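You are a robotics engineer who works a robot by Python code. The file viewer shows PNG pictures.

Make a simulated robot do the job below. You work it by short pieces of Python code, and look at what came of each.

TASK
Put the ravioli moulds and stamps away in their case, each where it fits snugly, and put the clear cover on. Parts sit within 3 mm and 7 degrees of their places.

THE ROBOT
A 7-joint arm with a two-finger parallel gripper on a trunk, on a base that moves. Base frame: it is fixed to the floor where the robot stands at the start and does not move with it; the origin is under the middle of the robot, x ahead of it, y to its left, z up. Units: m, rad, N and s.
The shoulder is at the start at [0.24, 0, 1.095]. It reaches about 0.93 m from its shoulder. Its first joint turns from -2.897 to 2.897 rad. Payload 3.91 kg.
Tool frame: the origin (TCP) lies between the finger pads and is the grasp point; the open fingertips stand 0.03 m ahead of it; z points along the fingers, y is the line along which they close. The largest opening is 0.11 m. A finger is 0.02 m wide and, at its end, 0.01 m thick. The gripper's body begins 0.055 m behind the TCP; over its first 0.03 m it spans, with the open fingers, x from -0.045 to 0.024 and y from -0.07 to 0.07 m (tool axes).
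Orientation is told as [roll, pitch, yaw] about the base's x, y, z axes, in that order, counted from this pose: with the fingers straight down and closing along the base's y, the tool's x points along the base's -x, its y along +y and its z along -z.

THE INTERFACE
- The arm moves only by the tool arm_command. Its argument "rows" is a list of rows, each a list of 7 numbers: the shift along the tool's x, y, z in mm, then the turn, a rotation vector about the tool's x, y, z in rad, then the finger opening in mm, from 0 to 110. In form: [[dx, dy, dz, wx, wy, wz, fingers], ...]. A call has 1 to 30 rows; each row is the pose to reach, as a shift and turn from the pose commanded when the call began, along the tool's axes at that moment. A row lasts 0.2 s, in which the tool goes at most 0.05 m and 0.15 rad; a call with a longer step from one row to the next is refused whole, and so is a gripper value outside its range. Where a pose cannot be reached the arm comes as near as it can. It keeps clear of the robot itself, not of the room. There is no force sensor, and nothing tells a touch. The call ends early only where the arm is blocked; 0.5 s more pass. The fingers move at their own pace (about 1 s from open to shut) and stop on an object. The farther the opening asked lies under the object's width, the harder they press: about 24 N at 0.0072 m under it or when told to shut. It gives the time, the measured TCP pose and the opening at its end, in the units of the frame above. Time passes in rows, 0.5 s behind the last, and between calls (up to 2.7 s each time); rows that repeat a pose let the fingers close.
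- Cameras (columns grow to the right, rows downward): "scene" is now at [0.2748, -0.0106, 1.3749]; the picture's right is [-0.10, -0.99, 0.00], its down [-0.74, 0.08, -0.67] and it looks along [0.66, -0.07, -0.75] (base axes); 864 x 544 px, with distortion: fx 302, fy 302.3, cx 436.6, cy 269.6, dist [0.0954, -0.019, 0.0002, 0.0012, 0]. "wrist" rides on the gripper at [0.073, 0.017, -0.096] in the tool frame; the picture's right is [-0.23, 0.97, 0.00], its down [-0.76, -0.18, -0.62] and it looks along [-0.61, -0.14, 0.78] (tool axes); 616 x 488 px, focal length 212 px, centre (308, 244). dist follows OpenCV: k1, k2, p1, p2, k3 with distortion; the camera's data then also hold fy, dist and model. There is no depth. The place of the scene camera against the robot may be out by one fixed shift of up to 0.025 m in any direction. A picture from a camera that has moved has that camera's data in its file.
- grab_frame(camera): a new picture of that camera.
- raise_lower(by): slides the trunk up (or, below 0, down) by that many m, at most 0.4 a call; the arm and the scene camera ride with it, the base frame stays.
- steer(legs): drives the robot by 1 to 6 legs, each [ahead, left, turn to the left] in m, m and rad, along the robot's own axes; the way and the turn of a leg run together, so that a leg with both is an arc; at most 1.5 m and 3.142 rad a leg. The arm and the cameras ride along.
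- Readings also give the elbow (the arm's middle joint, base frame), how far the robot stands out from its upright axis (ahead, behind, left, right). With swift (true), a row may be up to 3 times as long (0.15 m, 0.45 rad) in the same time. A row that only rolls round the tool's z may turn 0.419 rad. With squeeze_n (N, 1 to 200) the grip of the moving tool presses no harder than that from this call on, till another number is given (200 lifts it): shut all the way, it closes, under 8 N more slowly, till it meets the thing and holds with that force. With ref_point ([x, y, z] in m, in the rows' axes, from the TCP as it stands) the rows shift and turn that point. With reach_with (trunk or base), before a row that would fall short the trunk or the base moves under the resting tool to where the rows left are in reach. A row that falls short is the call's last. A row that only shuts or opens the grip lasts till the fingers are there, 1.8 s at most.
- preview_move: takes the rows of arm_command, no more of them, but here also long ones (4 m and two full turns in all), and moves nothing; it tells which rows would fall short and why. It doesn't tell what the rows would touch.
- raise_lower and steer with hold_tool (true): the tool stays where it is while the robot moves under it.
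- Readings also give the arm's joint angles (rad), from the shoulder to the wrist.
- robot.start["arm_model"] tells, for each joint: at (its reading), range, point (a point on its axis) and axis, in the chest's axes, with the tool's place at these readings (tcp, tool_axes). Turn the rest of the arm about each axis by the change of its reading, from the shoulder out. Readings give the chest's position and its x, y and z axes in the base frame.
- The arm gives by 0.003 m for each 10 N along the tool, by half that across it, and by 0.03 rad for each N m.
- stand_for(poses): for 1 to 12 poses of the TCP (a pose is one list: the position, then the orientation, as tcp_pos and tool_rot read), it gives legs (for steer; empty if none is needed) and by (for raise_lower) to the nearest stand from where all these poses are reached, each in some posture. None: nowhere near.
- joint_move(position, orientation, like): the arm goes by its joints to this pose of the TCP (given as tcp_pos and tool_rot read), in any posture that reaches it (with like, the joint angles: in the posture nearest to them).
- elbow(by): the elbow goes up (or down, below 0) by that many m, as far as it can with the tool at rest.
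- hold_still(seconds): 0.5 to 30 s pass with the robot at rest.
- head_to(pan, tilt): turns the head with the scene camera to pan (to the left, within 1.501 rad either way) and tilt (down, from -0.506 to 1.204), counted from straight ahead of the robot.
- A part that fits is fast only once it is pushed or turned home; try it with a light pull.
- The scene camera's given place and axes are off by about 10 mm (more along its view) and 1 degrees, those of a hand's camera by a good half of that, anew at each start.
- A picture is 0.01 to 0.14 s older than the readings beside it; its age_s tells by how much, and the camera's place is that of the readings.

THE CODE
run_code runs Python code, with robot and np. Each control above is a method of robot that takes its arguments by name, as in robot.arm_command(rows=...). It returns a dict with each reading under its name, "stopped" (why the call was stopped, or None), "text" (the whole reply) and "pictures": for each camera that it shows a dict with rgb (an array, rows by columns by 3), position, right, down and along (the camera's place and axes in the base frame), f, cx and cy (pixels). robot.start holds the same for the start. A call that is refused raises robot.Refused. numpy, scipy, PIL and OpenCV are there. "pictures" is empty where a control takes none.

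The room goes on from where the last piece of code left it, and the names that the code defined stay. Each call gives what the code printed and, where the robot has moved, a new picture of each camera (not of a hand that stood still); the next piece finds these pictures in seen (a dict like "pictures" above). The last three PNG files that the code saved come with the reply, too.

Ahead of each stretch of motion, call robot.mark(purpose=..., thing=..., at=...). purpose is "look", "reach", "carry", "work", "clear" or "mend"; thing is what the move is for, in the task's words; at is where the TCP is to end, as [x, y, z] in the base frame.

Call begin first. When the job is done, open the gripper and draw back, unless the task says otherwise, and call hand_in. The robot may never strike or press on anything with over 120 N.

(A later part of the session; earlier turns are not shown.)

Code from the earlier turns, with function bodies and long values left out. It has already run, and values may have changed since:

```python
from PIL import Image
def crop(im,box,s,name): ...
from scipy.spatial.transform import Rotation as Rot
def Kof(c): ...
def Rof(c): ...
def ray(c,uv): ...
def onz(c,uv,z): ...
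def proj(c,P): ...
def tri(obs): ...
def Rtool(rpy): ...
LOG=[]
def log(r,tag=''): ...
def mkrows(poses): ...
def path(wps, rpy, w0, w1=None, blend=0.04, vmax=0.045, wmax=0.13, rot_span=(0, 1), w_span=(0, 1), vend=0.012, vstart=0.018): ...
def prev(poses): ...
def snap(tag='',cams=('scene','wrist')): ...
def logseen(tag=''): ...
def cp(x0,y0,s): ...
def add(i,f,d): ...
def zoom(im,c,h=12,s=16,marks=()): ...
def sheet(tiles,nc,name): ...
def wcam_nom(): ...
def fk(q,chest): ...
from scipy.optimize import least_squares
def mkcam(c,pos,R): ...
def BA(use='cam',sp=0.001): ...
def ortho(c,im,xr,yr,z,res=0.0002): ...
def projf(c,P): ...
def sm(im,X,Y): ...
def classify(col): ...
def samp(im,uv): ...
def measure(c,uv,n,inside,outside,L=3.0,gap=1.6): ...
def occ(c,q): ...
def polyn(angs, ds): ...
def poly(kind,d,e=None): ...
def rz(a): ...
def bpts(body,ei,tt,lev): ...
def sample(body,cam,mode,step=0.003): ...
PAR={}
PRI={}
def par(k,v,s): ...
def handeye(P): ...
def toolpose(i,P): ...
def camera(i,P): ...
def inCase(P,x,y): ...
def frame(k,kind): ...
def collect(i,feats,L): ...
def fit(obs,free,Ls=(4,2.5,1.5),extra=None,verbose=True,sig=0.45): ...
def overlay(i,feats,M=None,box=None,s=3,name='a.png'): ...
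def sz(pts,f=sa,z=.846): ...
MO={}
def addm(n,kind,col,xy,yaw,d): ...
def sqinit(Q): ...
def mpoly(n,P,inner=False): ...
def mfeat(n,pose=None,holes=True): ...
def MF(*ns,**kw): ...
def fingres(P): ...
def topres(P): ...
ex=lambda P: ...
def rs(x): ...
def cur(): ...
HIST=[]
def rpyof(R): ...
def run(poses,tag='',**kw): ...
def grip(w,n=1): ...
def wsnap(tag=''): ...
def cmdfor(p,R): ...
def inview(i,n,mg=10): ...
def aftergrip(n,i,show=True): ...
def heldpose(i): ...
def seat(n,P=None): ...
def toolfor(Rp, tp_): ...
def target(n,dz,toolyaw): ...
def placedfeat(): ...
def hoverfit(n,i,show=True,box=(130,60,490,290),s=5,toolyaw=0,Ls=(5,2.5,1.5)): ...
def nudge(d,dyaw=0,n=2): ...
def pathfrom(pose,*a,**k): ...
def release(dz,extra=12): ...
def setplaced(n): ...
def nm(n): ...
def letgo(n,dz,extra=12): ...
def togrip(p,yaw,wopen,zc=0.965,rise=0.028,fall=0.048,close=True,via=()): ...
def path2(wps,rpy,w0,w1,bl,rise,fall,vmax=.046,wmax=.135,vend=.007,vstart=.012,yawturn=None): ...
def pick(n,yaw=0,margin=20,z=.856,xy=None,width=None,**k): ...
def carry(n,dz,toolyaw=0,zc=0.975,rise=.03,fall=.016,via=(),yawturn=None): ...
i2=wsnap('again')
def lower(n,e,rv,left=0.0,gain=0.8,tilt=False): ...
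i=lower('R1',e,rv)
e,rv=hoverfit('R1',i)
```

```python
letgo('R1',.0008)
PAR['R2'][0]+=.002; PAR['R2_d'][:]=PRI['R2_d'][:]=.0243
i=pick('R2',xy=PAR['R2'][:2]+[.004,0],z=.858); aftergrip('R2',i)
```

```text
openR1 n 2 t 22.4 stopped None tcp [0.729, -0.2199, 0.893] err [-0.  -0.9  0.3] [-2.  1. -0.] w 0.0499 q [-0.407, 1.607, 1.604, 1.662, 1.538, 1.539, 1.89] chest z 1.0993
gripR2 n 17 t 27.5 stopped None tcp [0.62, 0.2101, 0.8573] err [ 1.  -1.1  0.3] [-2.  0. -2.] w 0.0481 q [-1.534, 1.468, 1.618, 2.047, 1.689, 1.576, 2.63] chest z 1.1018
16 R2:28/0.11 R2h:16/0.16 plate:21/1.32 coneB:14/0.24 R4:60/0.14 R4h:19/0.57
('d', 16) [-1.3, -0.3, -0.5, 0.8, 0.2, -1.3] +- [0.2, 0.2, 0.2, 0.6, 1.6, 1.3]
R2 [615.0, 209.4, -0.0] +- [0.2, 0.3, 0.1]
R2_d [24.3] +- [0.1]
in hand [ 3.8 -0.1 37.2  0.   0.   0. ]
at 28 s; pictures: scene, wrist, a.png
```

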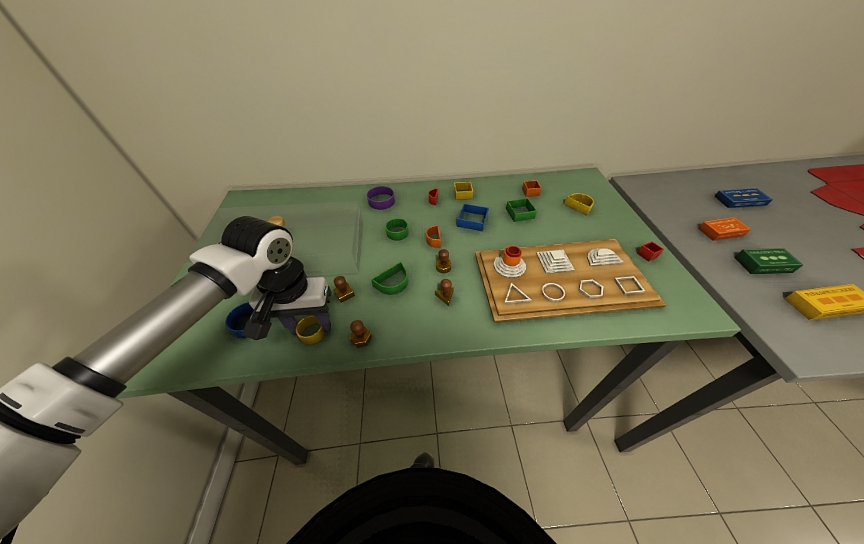

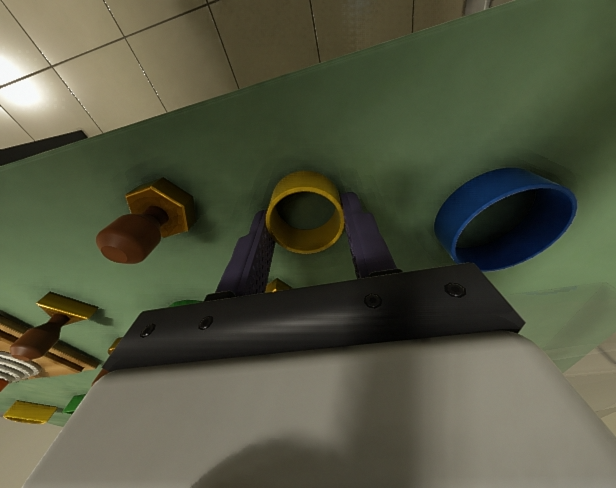

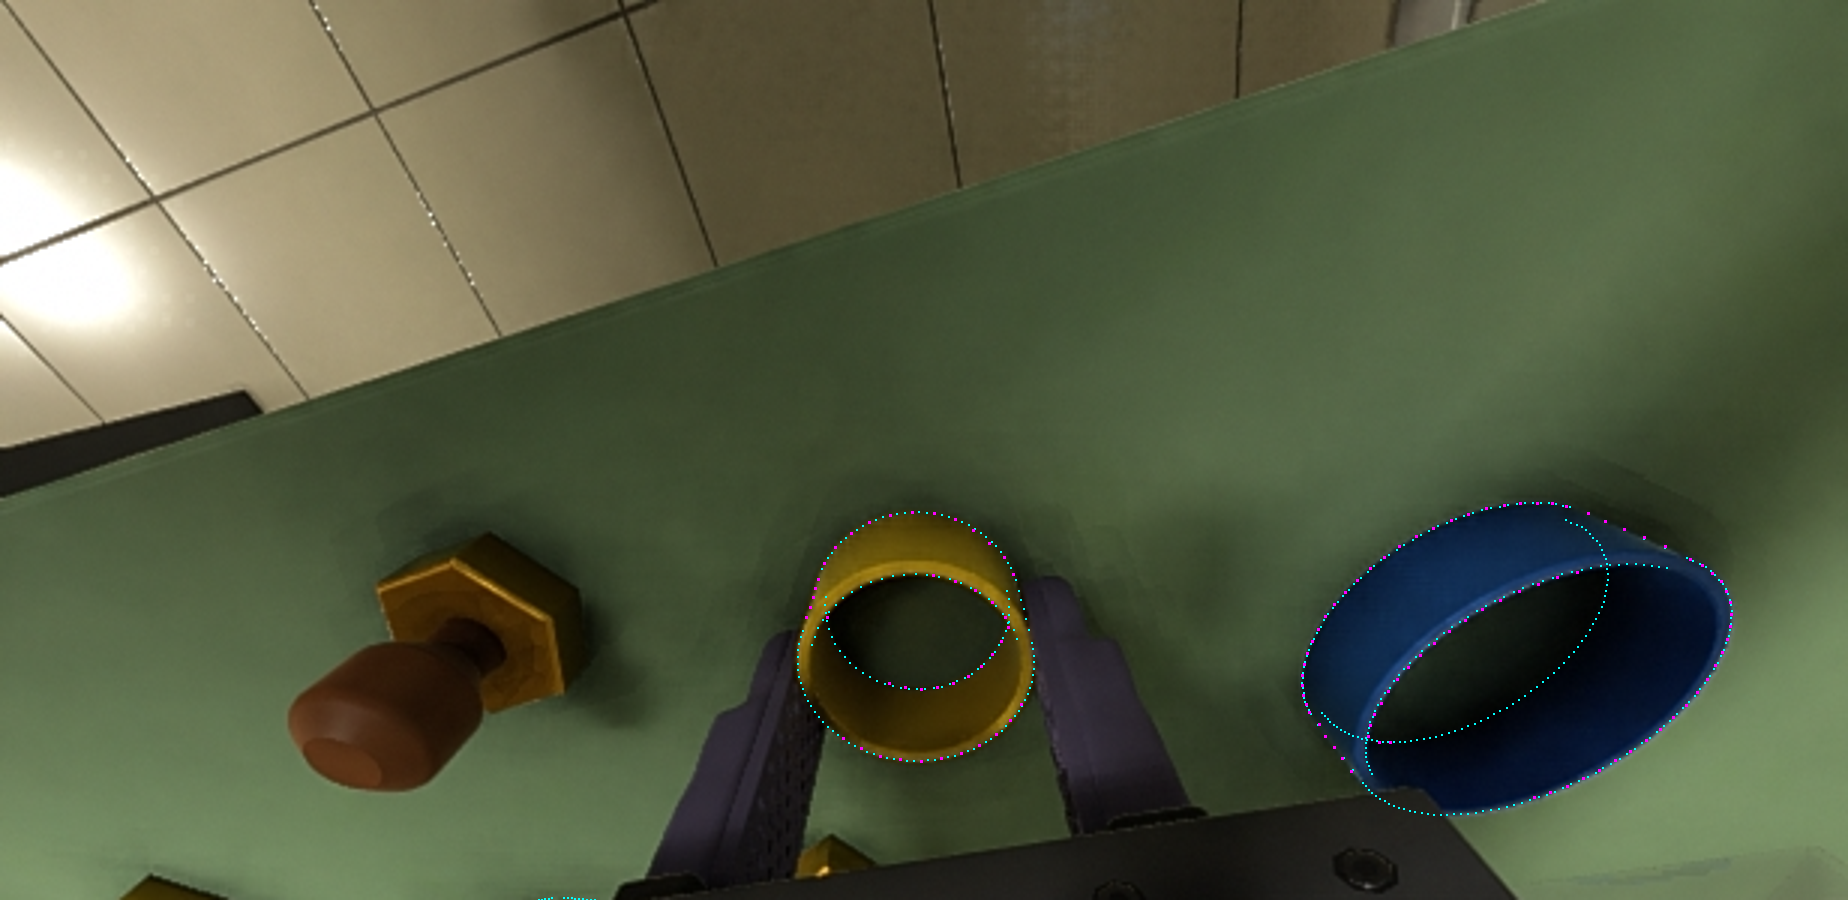

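```python
def quiet(f,*a,**k):
    import io,contextlib
    b_=io.StringIO()
    with contextlib.redirect_stdout(b_): r=f(*a,**k)
    return r,b_.getvalue()
def place(n,dz=.036,toolyaw=0,**k):
    i=carry(n,dz,toolyaw,**k)
    if i is None: return
    e,rv=hoverfit(n,i,show=False)
    slip=np.abs(PAR['h']-PRI['h'])
    if np.linalg.norm(e[:2])>.0045 or slip[:3].max()>.002 or slip[3:5].max()>.025 or abs(e[2]-dz)>.004:
        print('HOLD'); hoverfit(n,i); return e,rv
    i=lower(n,e,rv,left=-.0003); return hoverfit(n,i)
e,rv=place('R2')
```

```text
hoverR2 n 16 t 31.2 stopped None tcp [0.7389, -0.2196, 0.9249] err [ 0.9 -0.8 -1.3] [-5.  4. -2.] w 0.0481 q [-0.4, 1.648, 1.56, 1.627, 1.497, 1.578, 1.918] chest z 1.0965
17 plate:66/0.27 coneB:41/0.13 sqB:78/0.15 halfB:50/0.22 fr_tri:44/0.04 fr_round:32/0.28 fr_hex:48/0.05 fr_square:26/0.15 R2:28/0.15 R2h:22/0.20
('d', 17) [0.4, -0.3, 1.6, 1.1, -1.1, -0.4] +- [0.1, 0.1, 0.2, 0.9, 1.1, 0.4]
h [3.8, -0.1, 37.3, -0.1, -0.8, -0.0] +- [0.2, 0.1, 0.3, 4.9, 5.9, 0.1]
PART minus SEAT mm [ 0.3 -0.9 34.8] rot mrad [ 1. -0.  0.]  tool minus cmd [ 1.5 -1.  -0. ]
seatR2 n 5 t 32.4 stopped None tcp [0.7382, -0.2182, 0.8924] err [ 0.5 -0.1  1.3] [-5.  4. -2.] w 0.0481 q [-0.405, 1.607, 1.606, 1.639, 1.541, 1.534, 1.913] chest z 1.0964
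18 plate:51/0.23 coneB:32/0.12 sqB:79/0.27 halfB:46/0.17 fr_tri:37/0.05 fr_round:32/0.36 fr_hex:37/0.08 R2:11/0.58 R2h:8/0.29
('d', 18) [-0.2, -0.4, 0.5, -0.8, -1.8, 0.5] +- [0.1, 0.1, 0.1, 0.9, 1.0, 0.5]
h [3.9, -0.2, 37.3, 0.2, -4.0, -0.0] +- [0.3, 0.2, 0.5, 5.7, 8.6, 0.1]
PART minus SEAT mm [-0.8  0.1  1.8] rot mrad [ 0. -6. -0.]  tool minus cmd [ 0.6 -0.5  2.1]
at 32 s; pictures: scene, wrist, a.png
```

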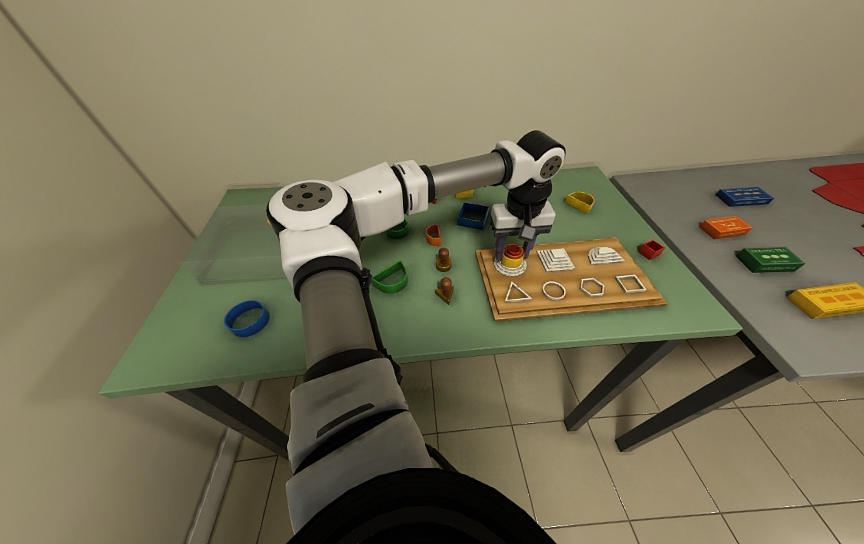

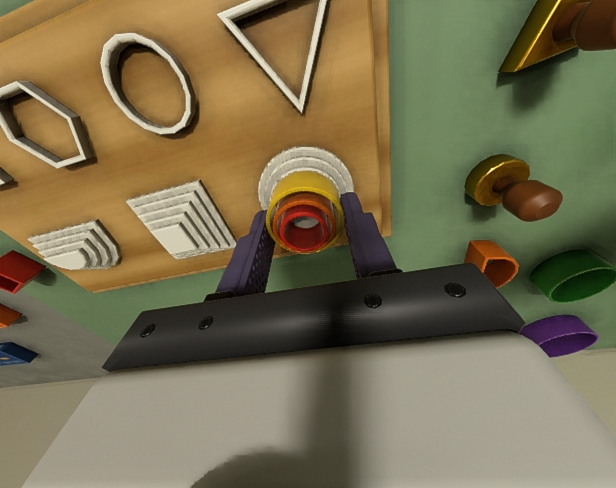

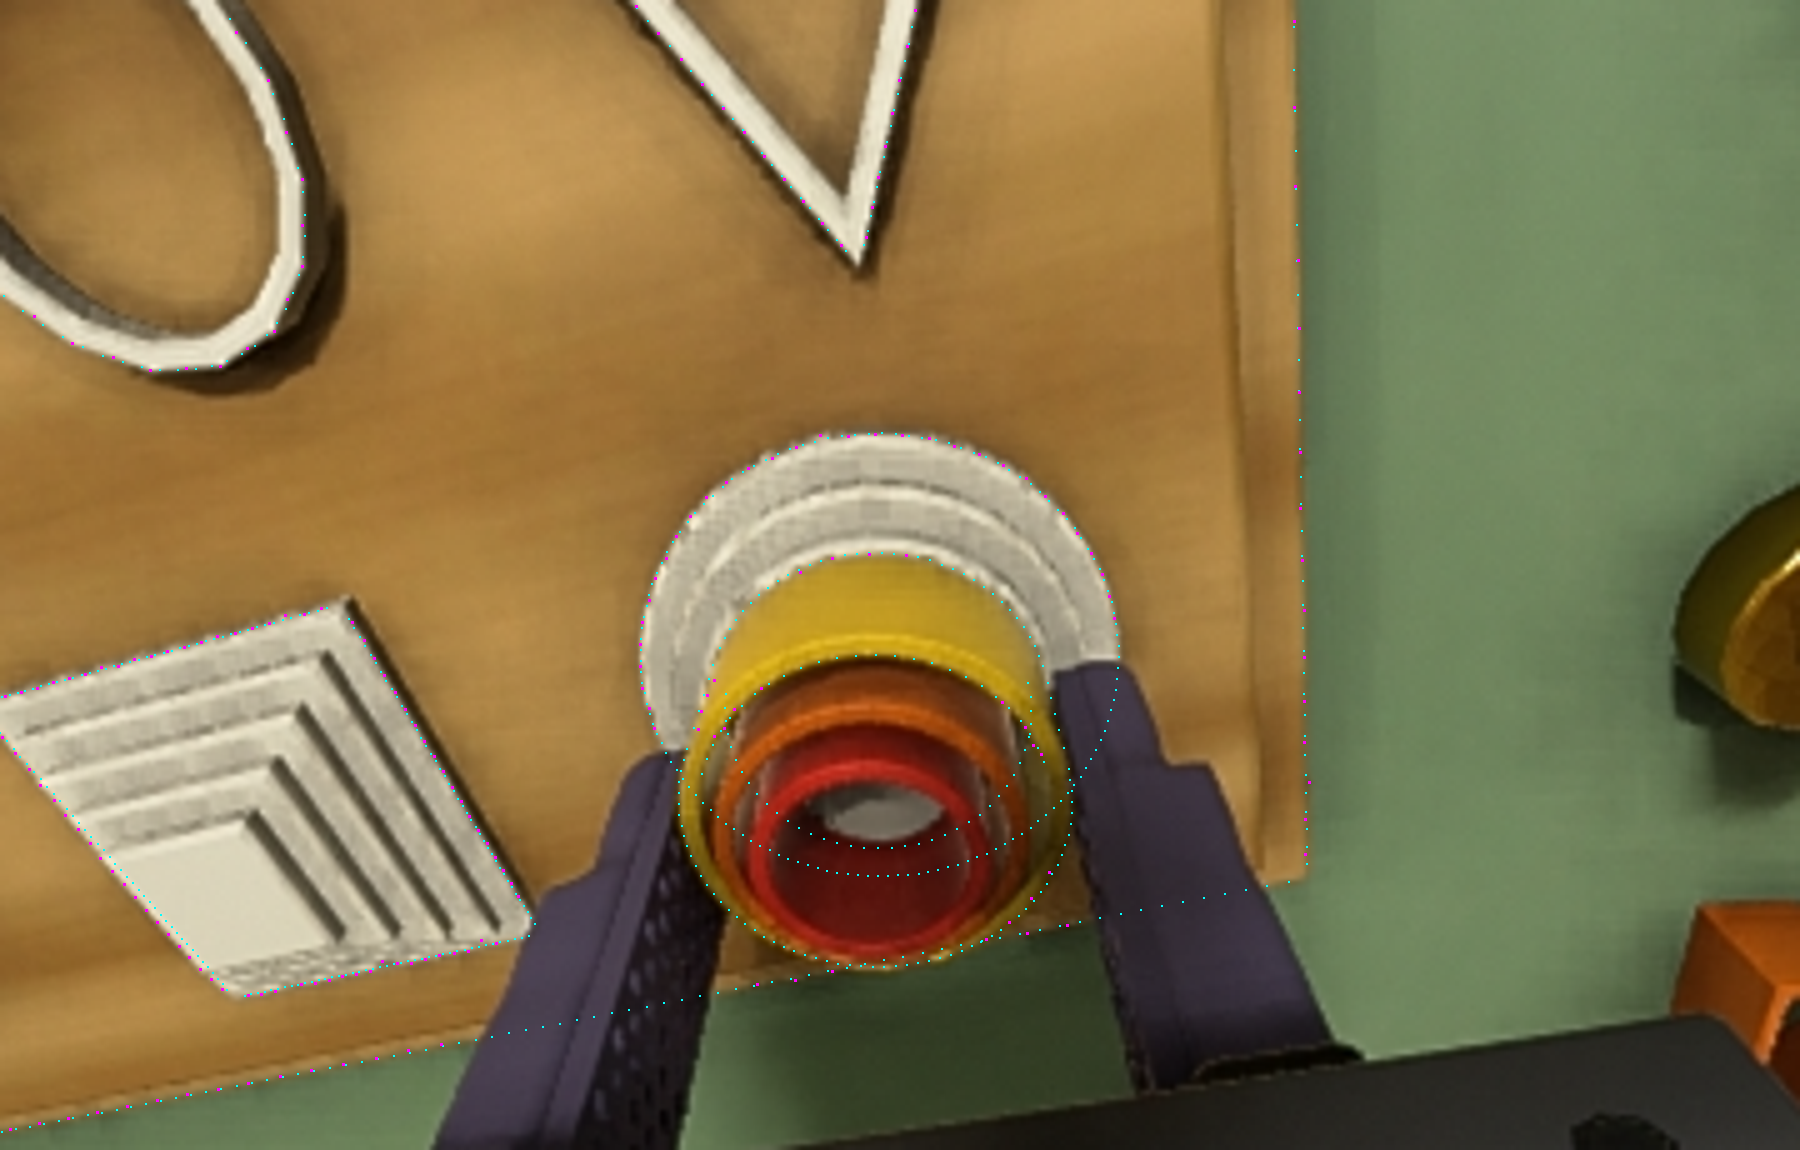

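```python
im=LOG[0]['rgb'].astype(float)[185:300,165:380]
im=np.clip((im-np.array([60,65,45]))*2.6,0,255).astype(np.uint8)
Image.fromarray(im).resize((215*8,115*8),Image.BICUBIC).save('a.png')
```

```text
at 32 s; pictures: a.png
```

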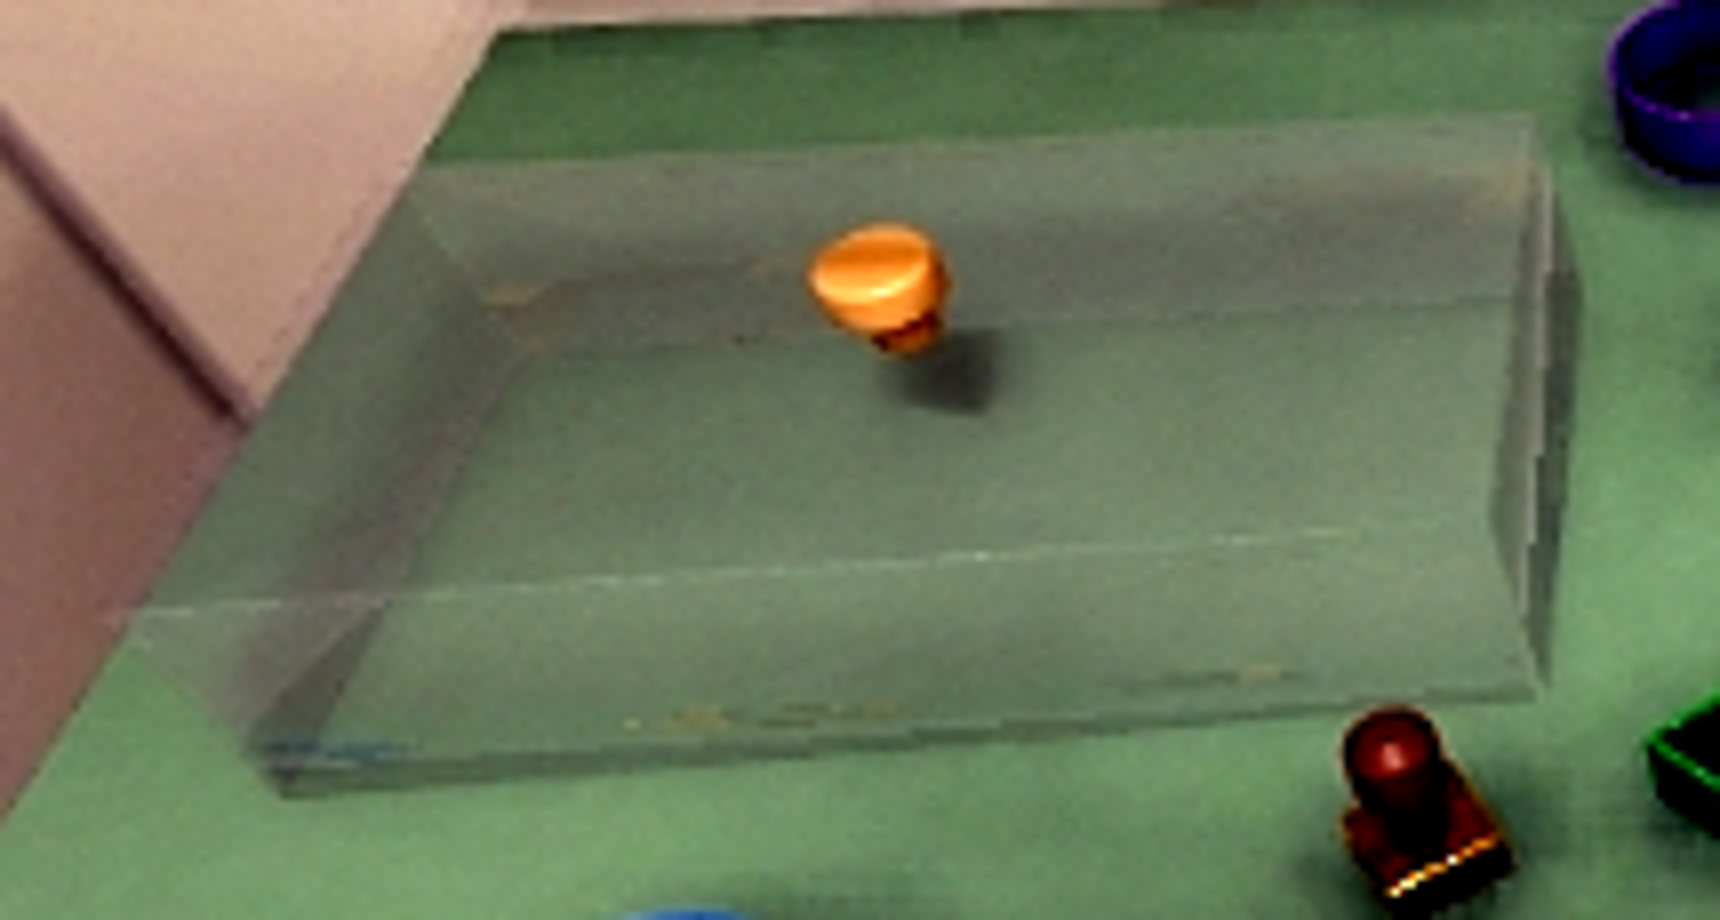

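```python
cz=cp(165,185,8)
CV=[((-1,1,0),(284,798)),((-1,-1,0),(1547,690)),((1,-1,0),(1583,293)),((1,1,0),(530,352)),((-1,1,1),(95,620)),((-1,-1,1),(1490,520)),((1,-1,1),(1531,116)),((1,1,1),(405,168))]
def rs(x):
    cam=camera(0,PAR); o=[]
    for (sx,sy,sz_),uv in CV: o+=list(projf(cam,np.r_[x[:2],PAR['zt'][0]]+rz(x[2])@[sx*x[3],sy*x[4],sz_*x[5]])[0]-cz(*uv))
    o+=list(projf(cam,np.r_[x[:2],PAR['zt'][0]+x[6]])[0]-cz(876,258))
    return np.array(o)
s=least_squares(rs,[.87,.3,0,.1,.17,.08,.11],x_scale=.001); print((s.x*1000).round(1),s.fun.round(1)); COV=s.x
```

```text
[856.8 301.4   4.4  93.6 167.8  72.3  99.8] [-0.2  0.  -0.4  1.  -0.  -0.4 -0.4 -0.   1.4 -0.4 -0.2  0.2  0.9 -0.5
 -1.1 -0.1 -0.2  0.1]
at 32 s; pictures: none, as the robot has not moved
```

```python
letgo('R2',.0006)
PAR['R3_d'][:]=PRI['R3_d'][:]=.0293
i=pick('R3',z=.857,rise=.032); aftergrip('R3',i)
```

```text
openR2 n 2 t 33.3 stopped None tcp [0.7383, -0.2181, 0.8911] err [ 0.6 -0.   0.6] [-5.  2. -2.] w 0.0597 q [-0.403, 1.606, 1.609, 1.637, 1.543, 1.532, 1.913] chest z 1.0964
gripR3 n 14 t 37.9 stopped None tcp [0.8987, 0.0395, 0.8549] err [ 0.1  0.4 -1.1] [ 2.  1. -4.] w 0.0584 q [-0.574, 1.541, 1.63, 1.035, 1.571, 1.504, 2.688] chest z 1.0965
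19 R3:28/0.16 R3h:14/0.08 S4:79/0.49 S4h:24/0.66 S3:42/0.25 S3h:11/0.58 D1:57/0.31 D1h:19/0.30
('d', 19) [-0.1, 0.7, 0.2, -1.4, -0.9, 0.6] +- [0.2, 0.2, 0.3, 0.9, 1.5, 0.8]
R3 [901.2, 38.2, -0.0] +- [0.2, 0.2, 0.1]
R3_d [29.4] +- [0.1]
in hand [-2.2 -0.2 36.7  0.   0.   0. ]
at 38 s; pictures: scene, wrist, a.png
```

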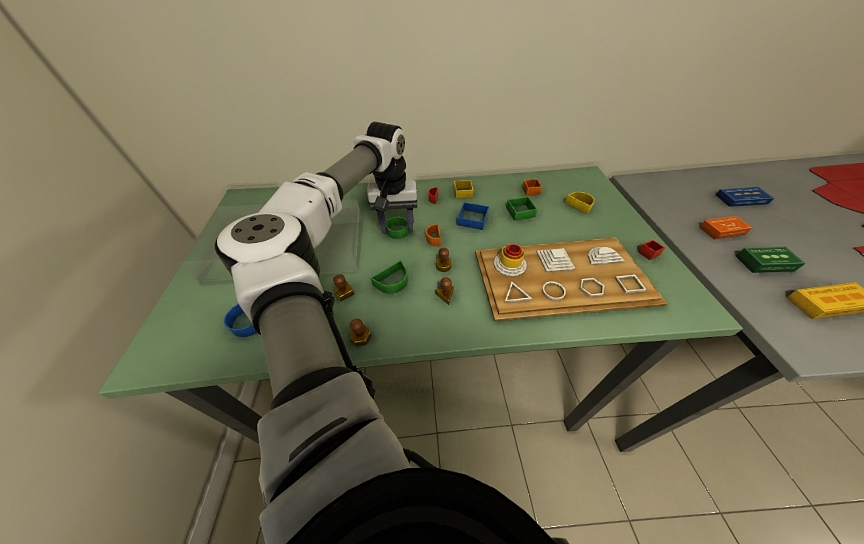

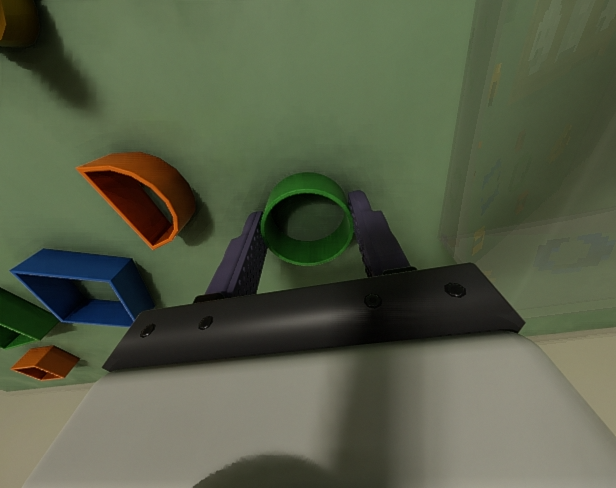

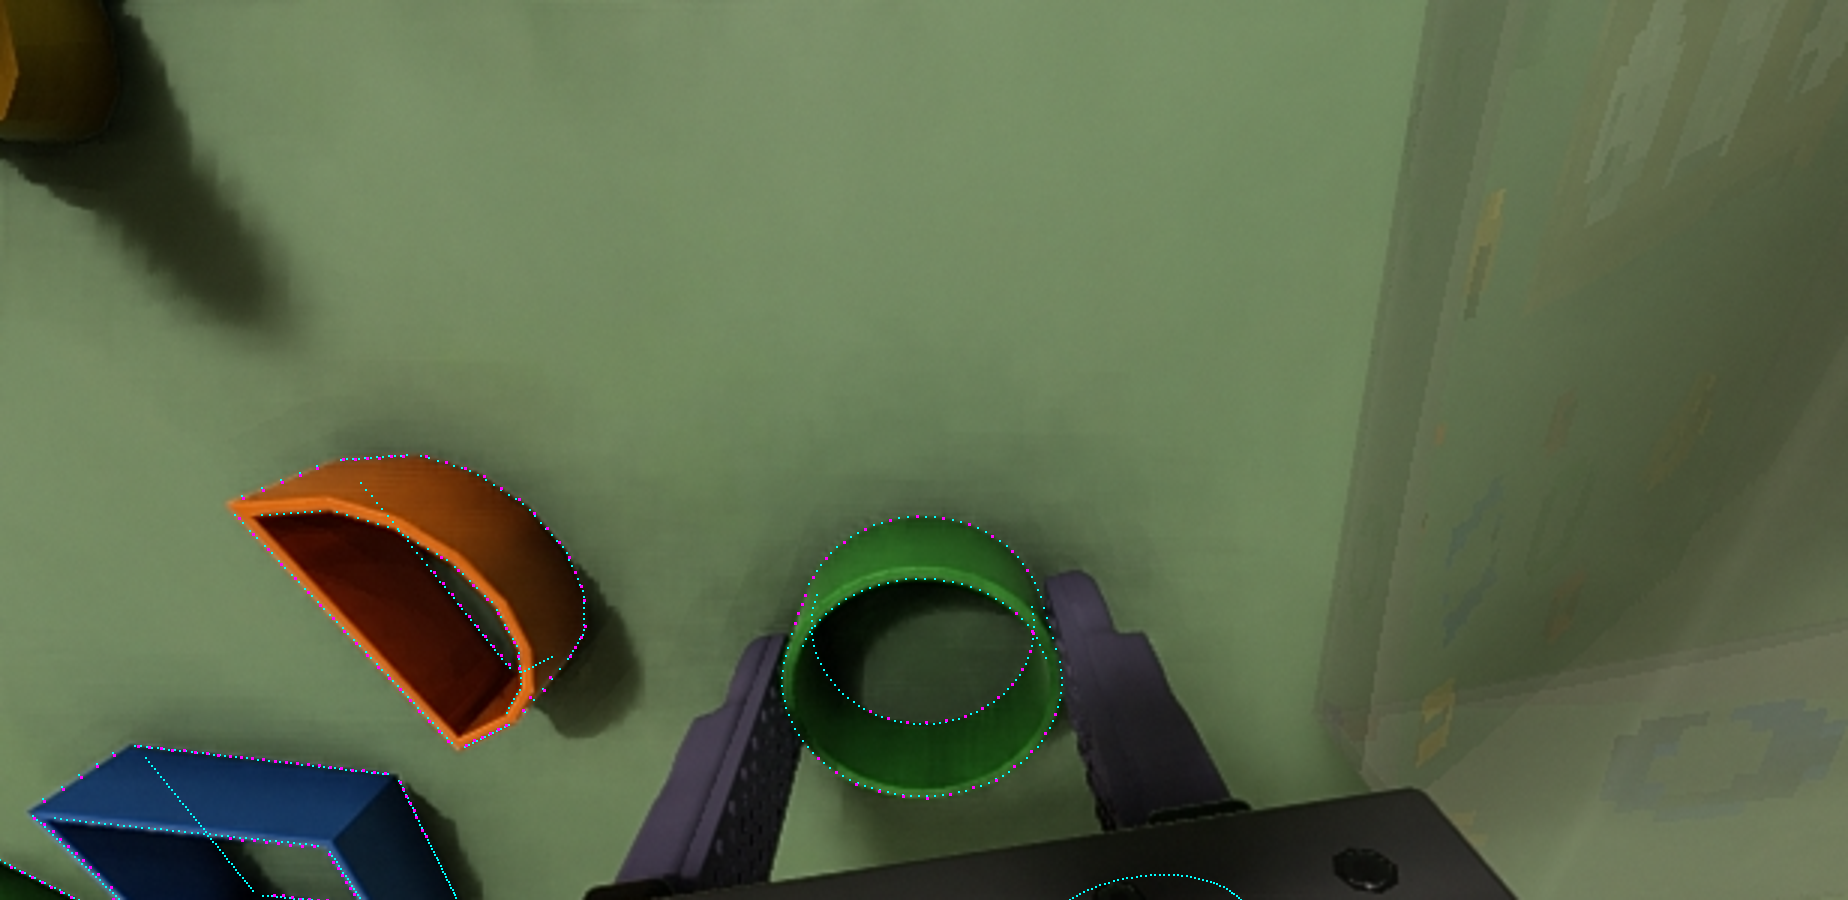

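```python
e,rv=place('R3')
```

```text
hoverR3 n 13 t 40.9 stopped None tcp [0.7309, -0.2208, 0.9209] err [-1.1 -2.1  0.1] [-1.  2. -4.] w 0.0584 q [-0.405, 1.646, 1.573, 1.656, 1.499, 1.567, 1.899] chest z 1.0993
20 plate:66/0.26 coneB:33/0.08 sqB:69/0.13 halfB:51/0.20 fr_tri:54/0.05 fr_round:32/0.29 fr_hex:48/0.07 fr_square:29/0.21 R3:22/0.31 R3h:22/0.14
('d', 20) [0.0, -0.6, -0.5, 1.0, 0.2, -0.5] +- [0.1, 0.1, 0.2, 0.9, 1.1, 0.4]
h [-2.3, -0.2, 36.7, -2.5, -1.3, -0.0] +- [0.2, 0.2, 0.3, 4.9, 5.4, 0.1]
PART minus SEAT mm [-1.7 -2.2 35. ] rot mrad [ 1. -2. -0.]  tool minus cmd [-0.7 -2.2 -0.1]
seatR3 n 5 t 42.2 stopped None tcp [0.7336, -0.2174, 0.8862] err [ 0.2 -0.4  0.7] [ 1.  0. -4.] w 0.0584 q [-0.408, 1.604, 1.621, 1.655, 1.546, 1.522, 1.904] chest z 1.0992
21 plate:46/0.14 coneB:27/0.15 sqB:60/0.20 halfB:45/0.09 fr_tri:44/0.08 fr_round:32/0.38 fr_hex:35/0.08 R3:8/0.15 R3h:13/0.30
('d', 21) [-0.2, -0.9, -0.1, 1.3, 0.6, -0.7] +- [0.1, 0.1, 0.1, 0.8, 1.0, 0.4]
h [-2.3, 0.0, 36.9, 0.5, -2.7, -0.0] +- [0.3, 0.2, 0.4, 5.7, 7.8, 0.1]
PART minus SEAT mm [0.1 0.8 0.6] rot mrad [ 4. -4. -0.]  tool minus cmd [-0.1 -1.3  1.1]
at 42 s; pictures: scene, wrist, a.png
```

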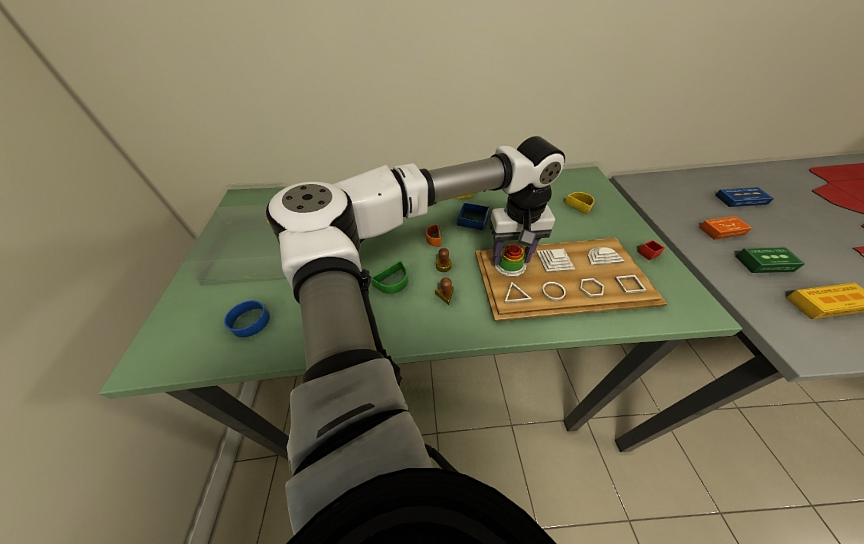

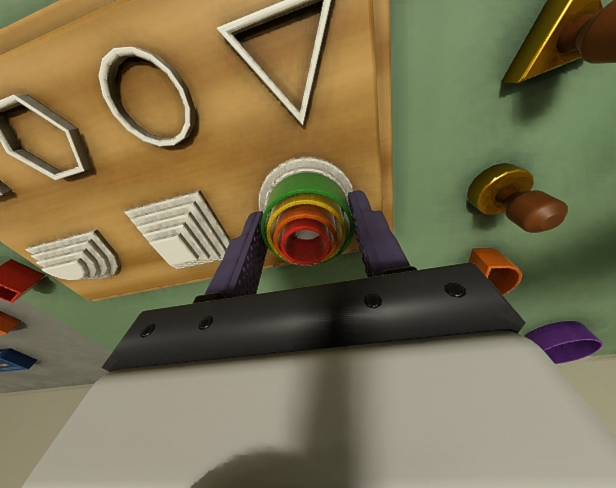

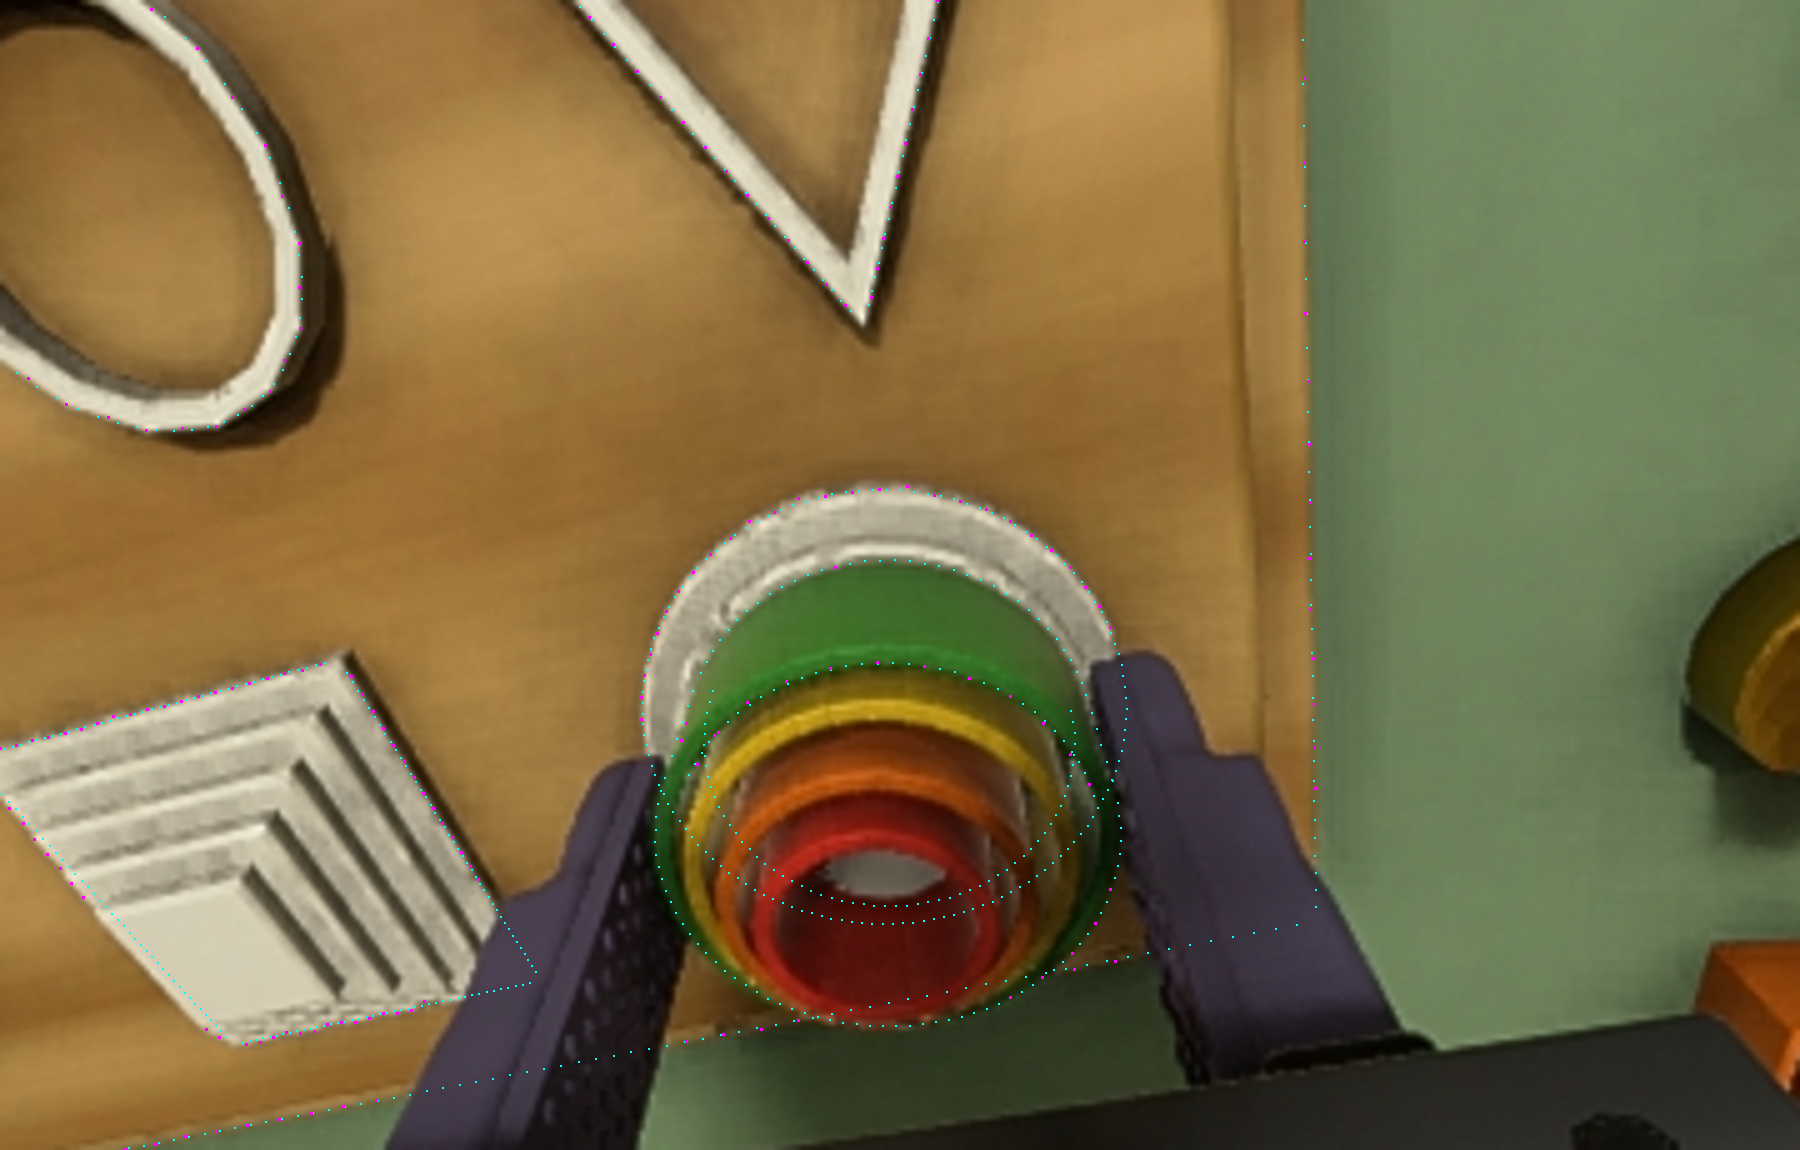

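```python
OFF={'p':np.array([.0005,-.0005,.0005]),'r':np.array([-.002,.002,0])}
def lower(n,e,rv,left=0.0,tilt=False,i=None):
    p0,R_=cur(); h=e[2]-left; i=HIST[-1]['img']; off=toolpose(i,PAR)[0]-p0
    dy=-rv[2] if MO[n]['kind']!='round' else 0
    dR=Rot.from_rotvec([-rv[0]*tilt,-rv[1]*tilt,dy]).as_matrix()
    arm=R_@PAR['h'][:3]; d=np.r_[-e[:2]-0.45*(OFF['p'][:2]-off[:2]),0]-(dR@arm-arm)
    big=np.linalg.norm(e[:2])>.0015 or abs(dy)>.02
    zs=[.002 if big else .006]
    rem=[x for x in (.018,.007,.003,0) if h-x>zs[0]+.002]; zs+=[h-x for x in rem]
    ps=[(p0+d-[0,0,z],dR@R_,0) for z in zs]
    robot.mark(purpose='carry',thing=nm(n),at=ps[-1][0].tolist())
    run(ps,'seat'+n); return wsnap('seat'+n)
letgo('R3',0)
PAR['R4_d'][:]=PRI['R4_d'][:]=.0343
i=pick('R4',yaw=.45,z=.857,rise=.036); aftergrip('R4',i)
```

```text
openR3 n 1 t 42.9 stopped None tcp [0.7335, -0.2173, 0.8861] err [ 0.1 -0.3  0.6] [ 1.  0. -4.] w 0.0704 q [-0.408, 1.604, 1.621, 1.656, 1.546, 1.522, 1.902] chest z 1.0992
gripR4 n 20 t 48.6 stopped None tcp [0.6531, 0.3365, 0.8572] err [0.5 1.  0.7] [-1.  2. -2.] w 0.0672 q [-1.522, 1.503, 1.599, 1.674, 1.642, 1.55, 2.539] chest z 1.0975
22 R4:54/0.14 R4h:37/0.07
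('d', 22) [-0.0, -0.0, -0.2, -0.0, -0.2, 0.0] +- [0.8, 0.8, 0.6, 1.7, 1.7, 1.8]
R4 [653.5, 336.6, -0.0] +- [0.9, 0.8, 0.1]
R4_d [34.2] +- [0.2]
in hand [ 0.  -0.  37.3  0.   0.   0. ]
at 49 s; pictures: scene, wrist, a.png
```

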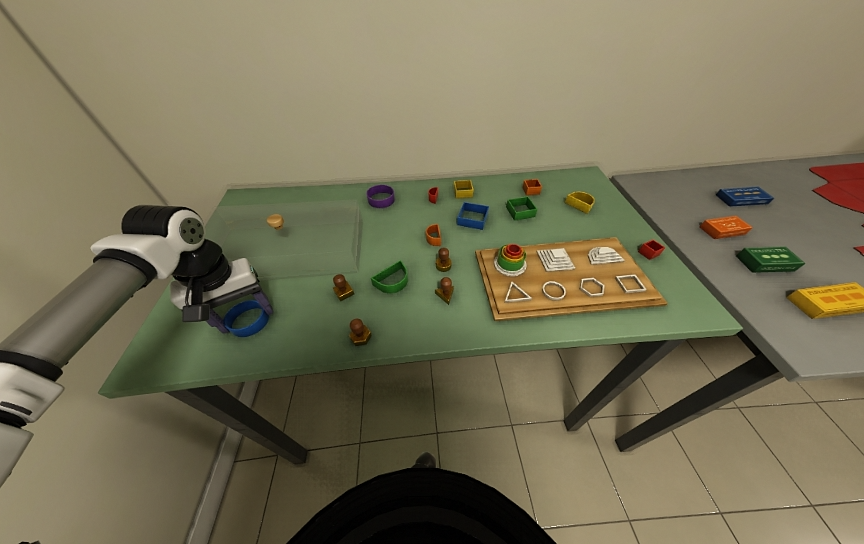

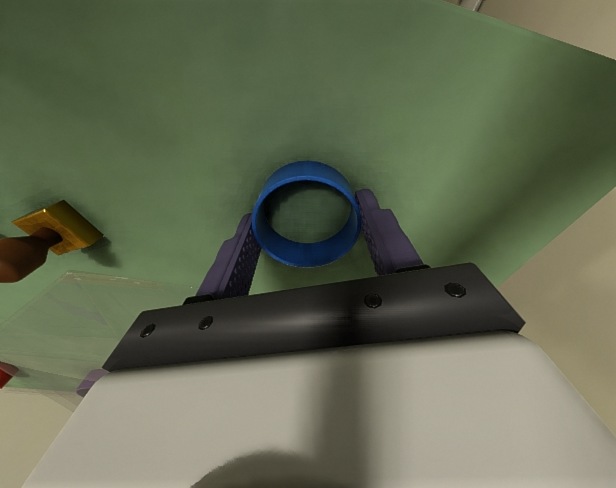

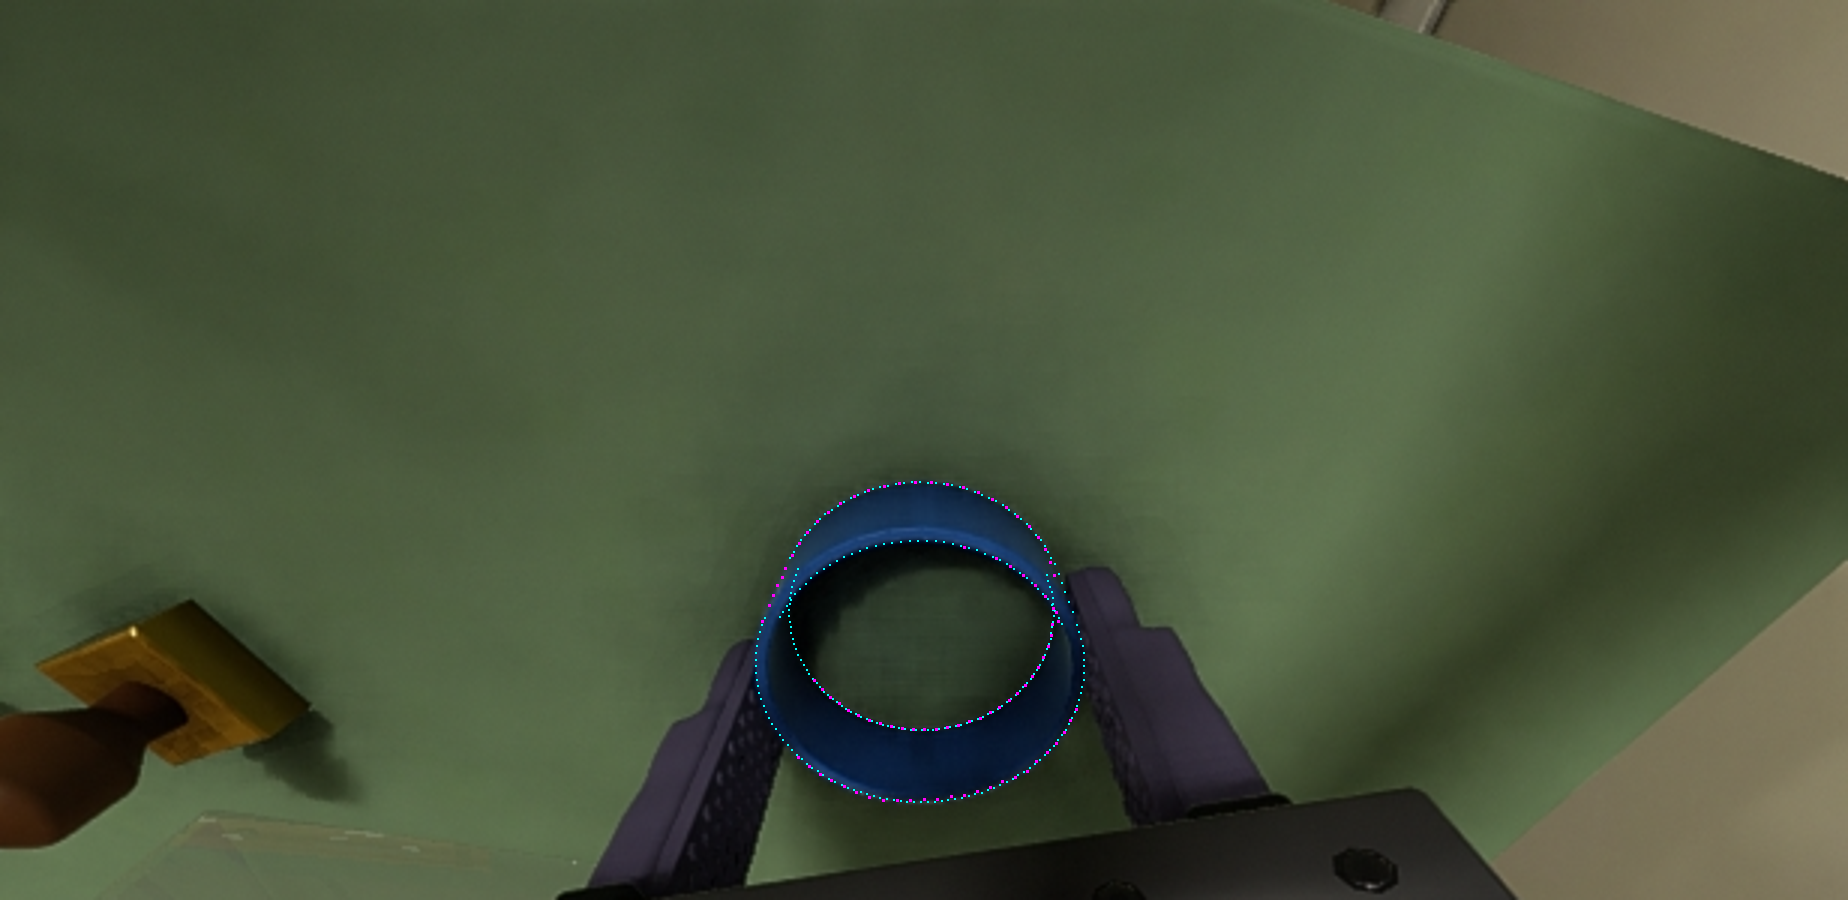

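```python
e,rv=place('R4',dz=.038)
```

```text
hoverR4 n 19 t 52.8 stopped None tcp [0.7339, -0.2173, 0.9193] err [-1.2  1.   0.5] [4. 2. 2.] w 0.0672 q [-0.41, 1.651, 1.58, 1.646, 1.492, 1.56, 1.906] chest z 1.0985
23 plate:66/0.32 coneB:29/0.10 sqB:67/0.11 halfB:54/0.25 fr_tri:52/0.05 fr_round:32/0.29 fr_hex:48/0.08 fr_square:24/0.20 R4:46/0.23 R4h:49/0.26
('d', 23) [0.9, -0.1, 0.9, 0.7, -1.9, -0.3] +- [0.1, 0.1, 0.2, 0.9, 1.0, 0.4]
h [-0.0, 0.0, 37.4, 0.1, -4.8, -0.0] +- [0.2, 0.1, 0.2, 4.2, 4.1, 0.1]
PART minus SEAT mm [-0.5  1.4 38.8] rot mrad [ 3. -1. -0.]  tool minus cmd [-0.   0.7  1.3]
seatR4 n 5 t 54.0 stopped None tcp [0.7341, -0.219, 0.8825] err [-1.2  0.1  2.7] [2. 2. 2.] w 0.0672 q [-0.403, 1.604, 1.632, 1.644, 1.543, 1.508, 1.902] chest z 1.0986
24 plate:42/0.13 coneB:25/0.17 sqB:55/0.20 halfB:45/0.10 fr_tri:39/0.05 fr_round:32/0.35 fr_hex:31/0.11 R4:23/0.21 R4h:26/0.18
('d', 24) [0.4, -0.3, -0.4, 1.5, -0.9, 0.5] +- [0.1, 0.1, 0.1, 0.8, 1.0, 0.4]
h [0.0, 0.1, 37.3, 3.2, -5.2, -0.0] +- [0.2, 0.2, 0.4, 5.0, 5.4, 0.1]
PART minus SEAT mm [-0.4 -0.3  0.6] rot mrad [ 5. -4.  0.]  tool minus cmd [-0.2 -0.2  2.2]
at 54 s; pictures: scene, wrist, a.png
```

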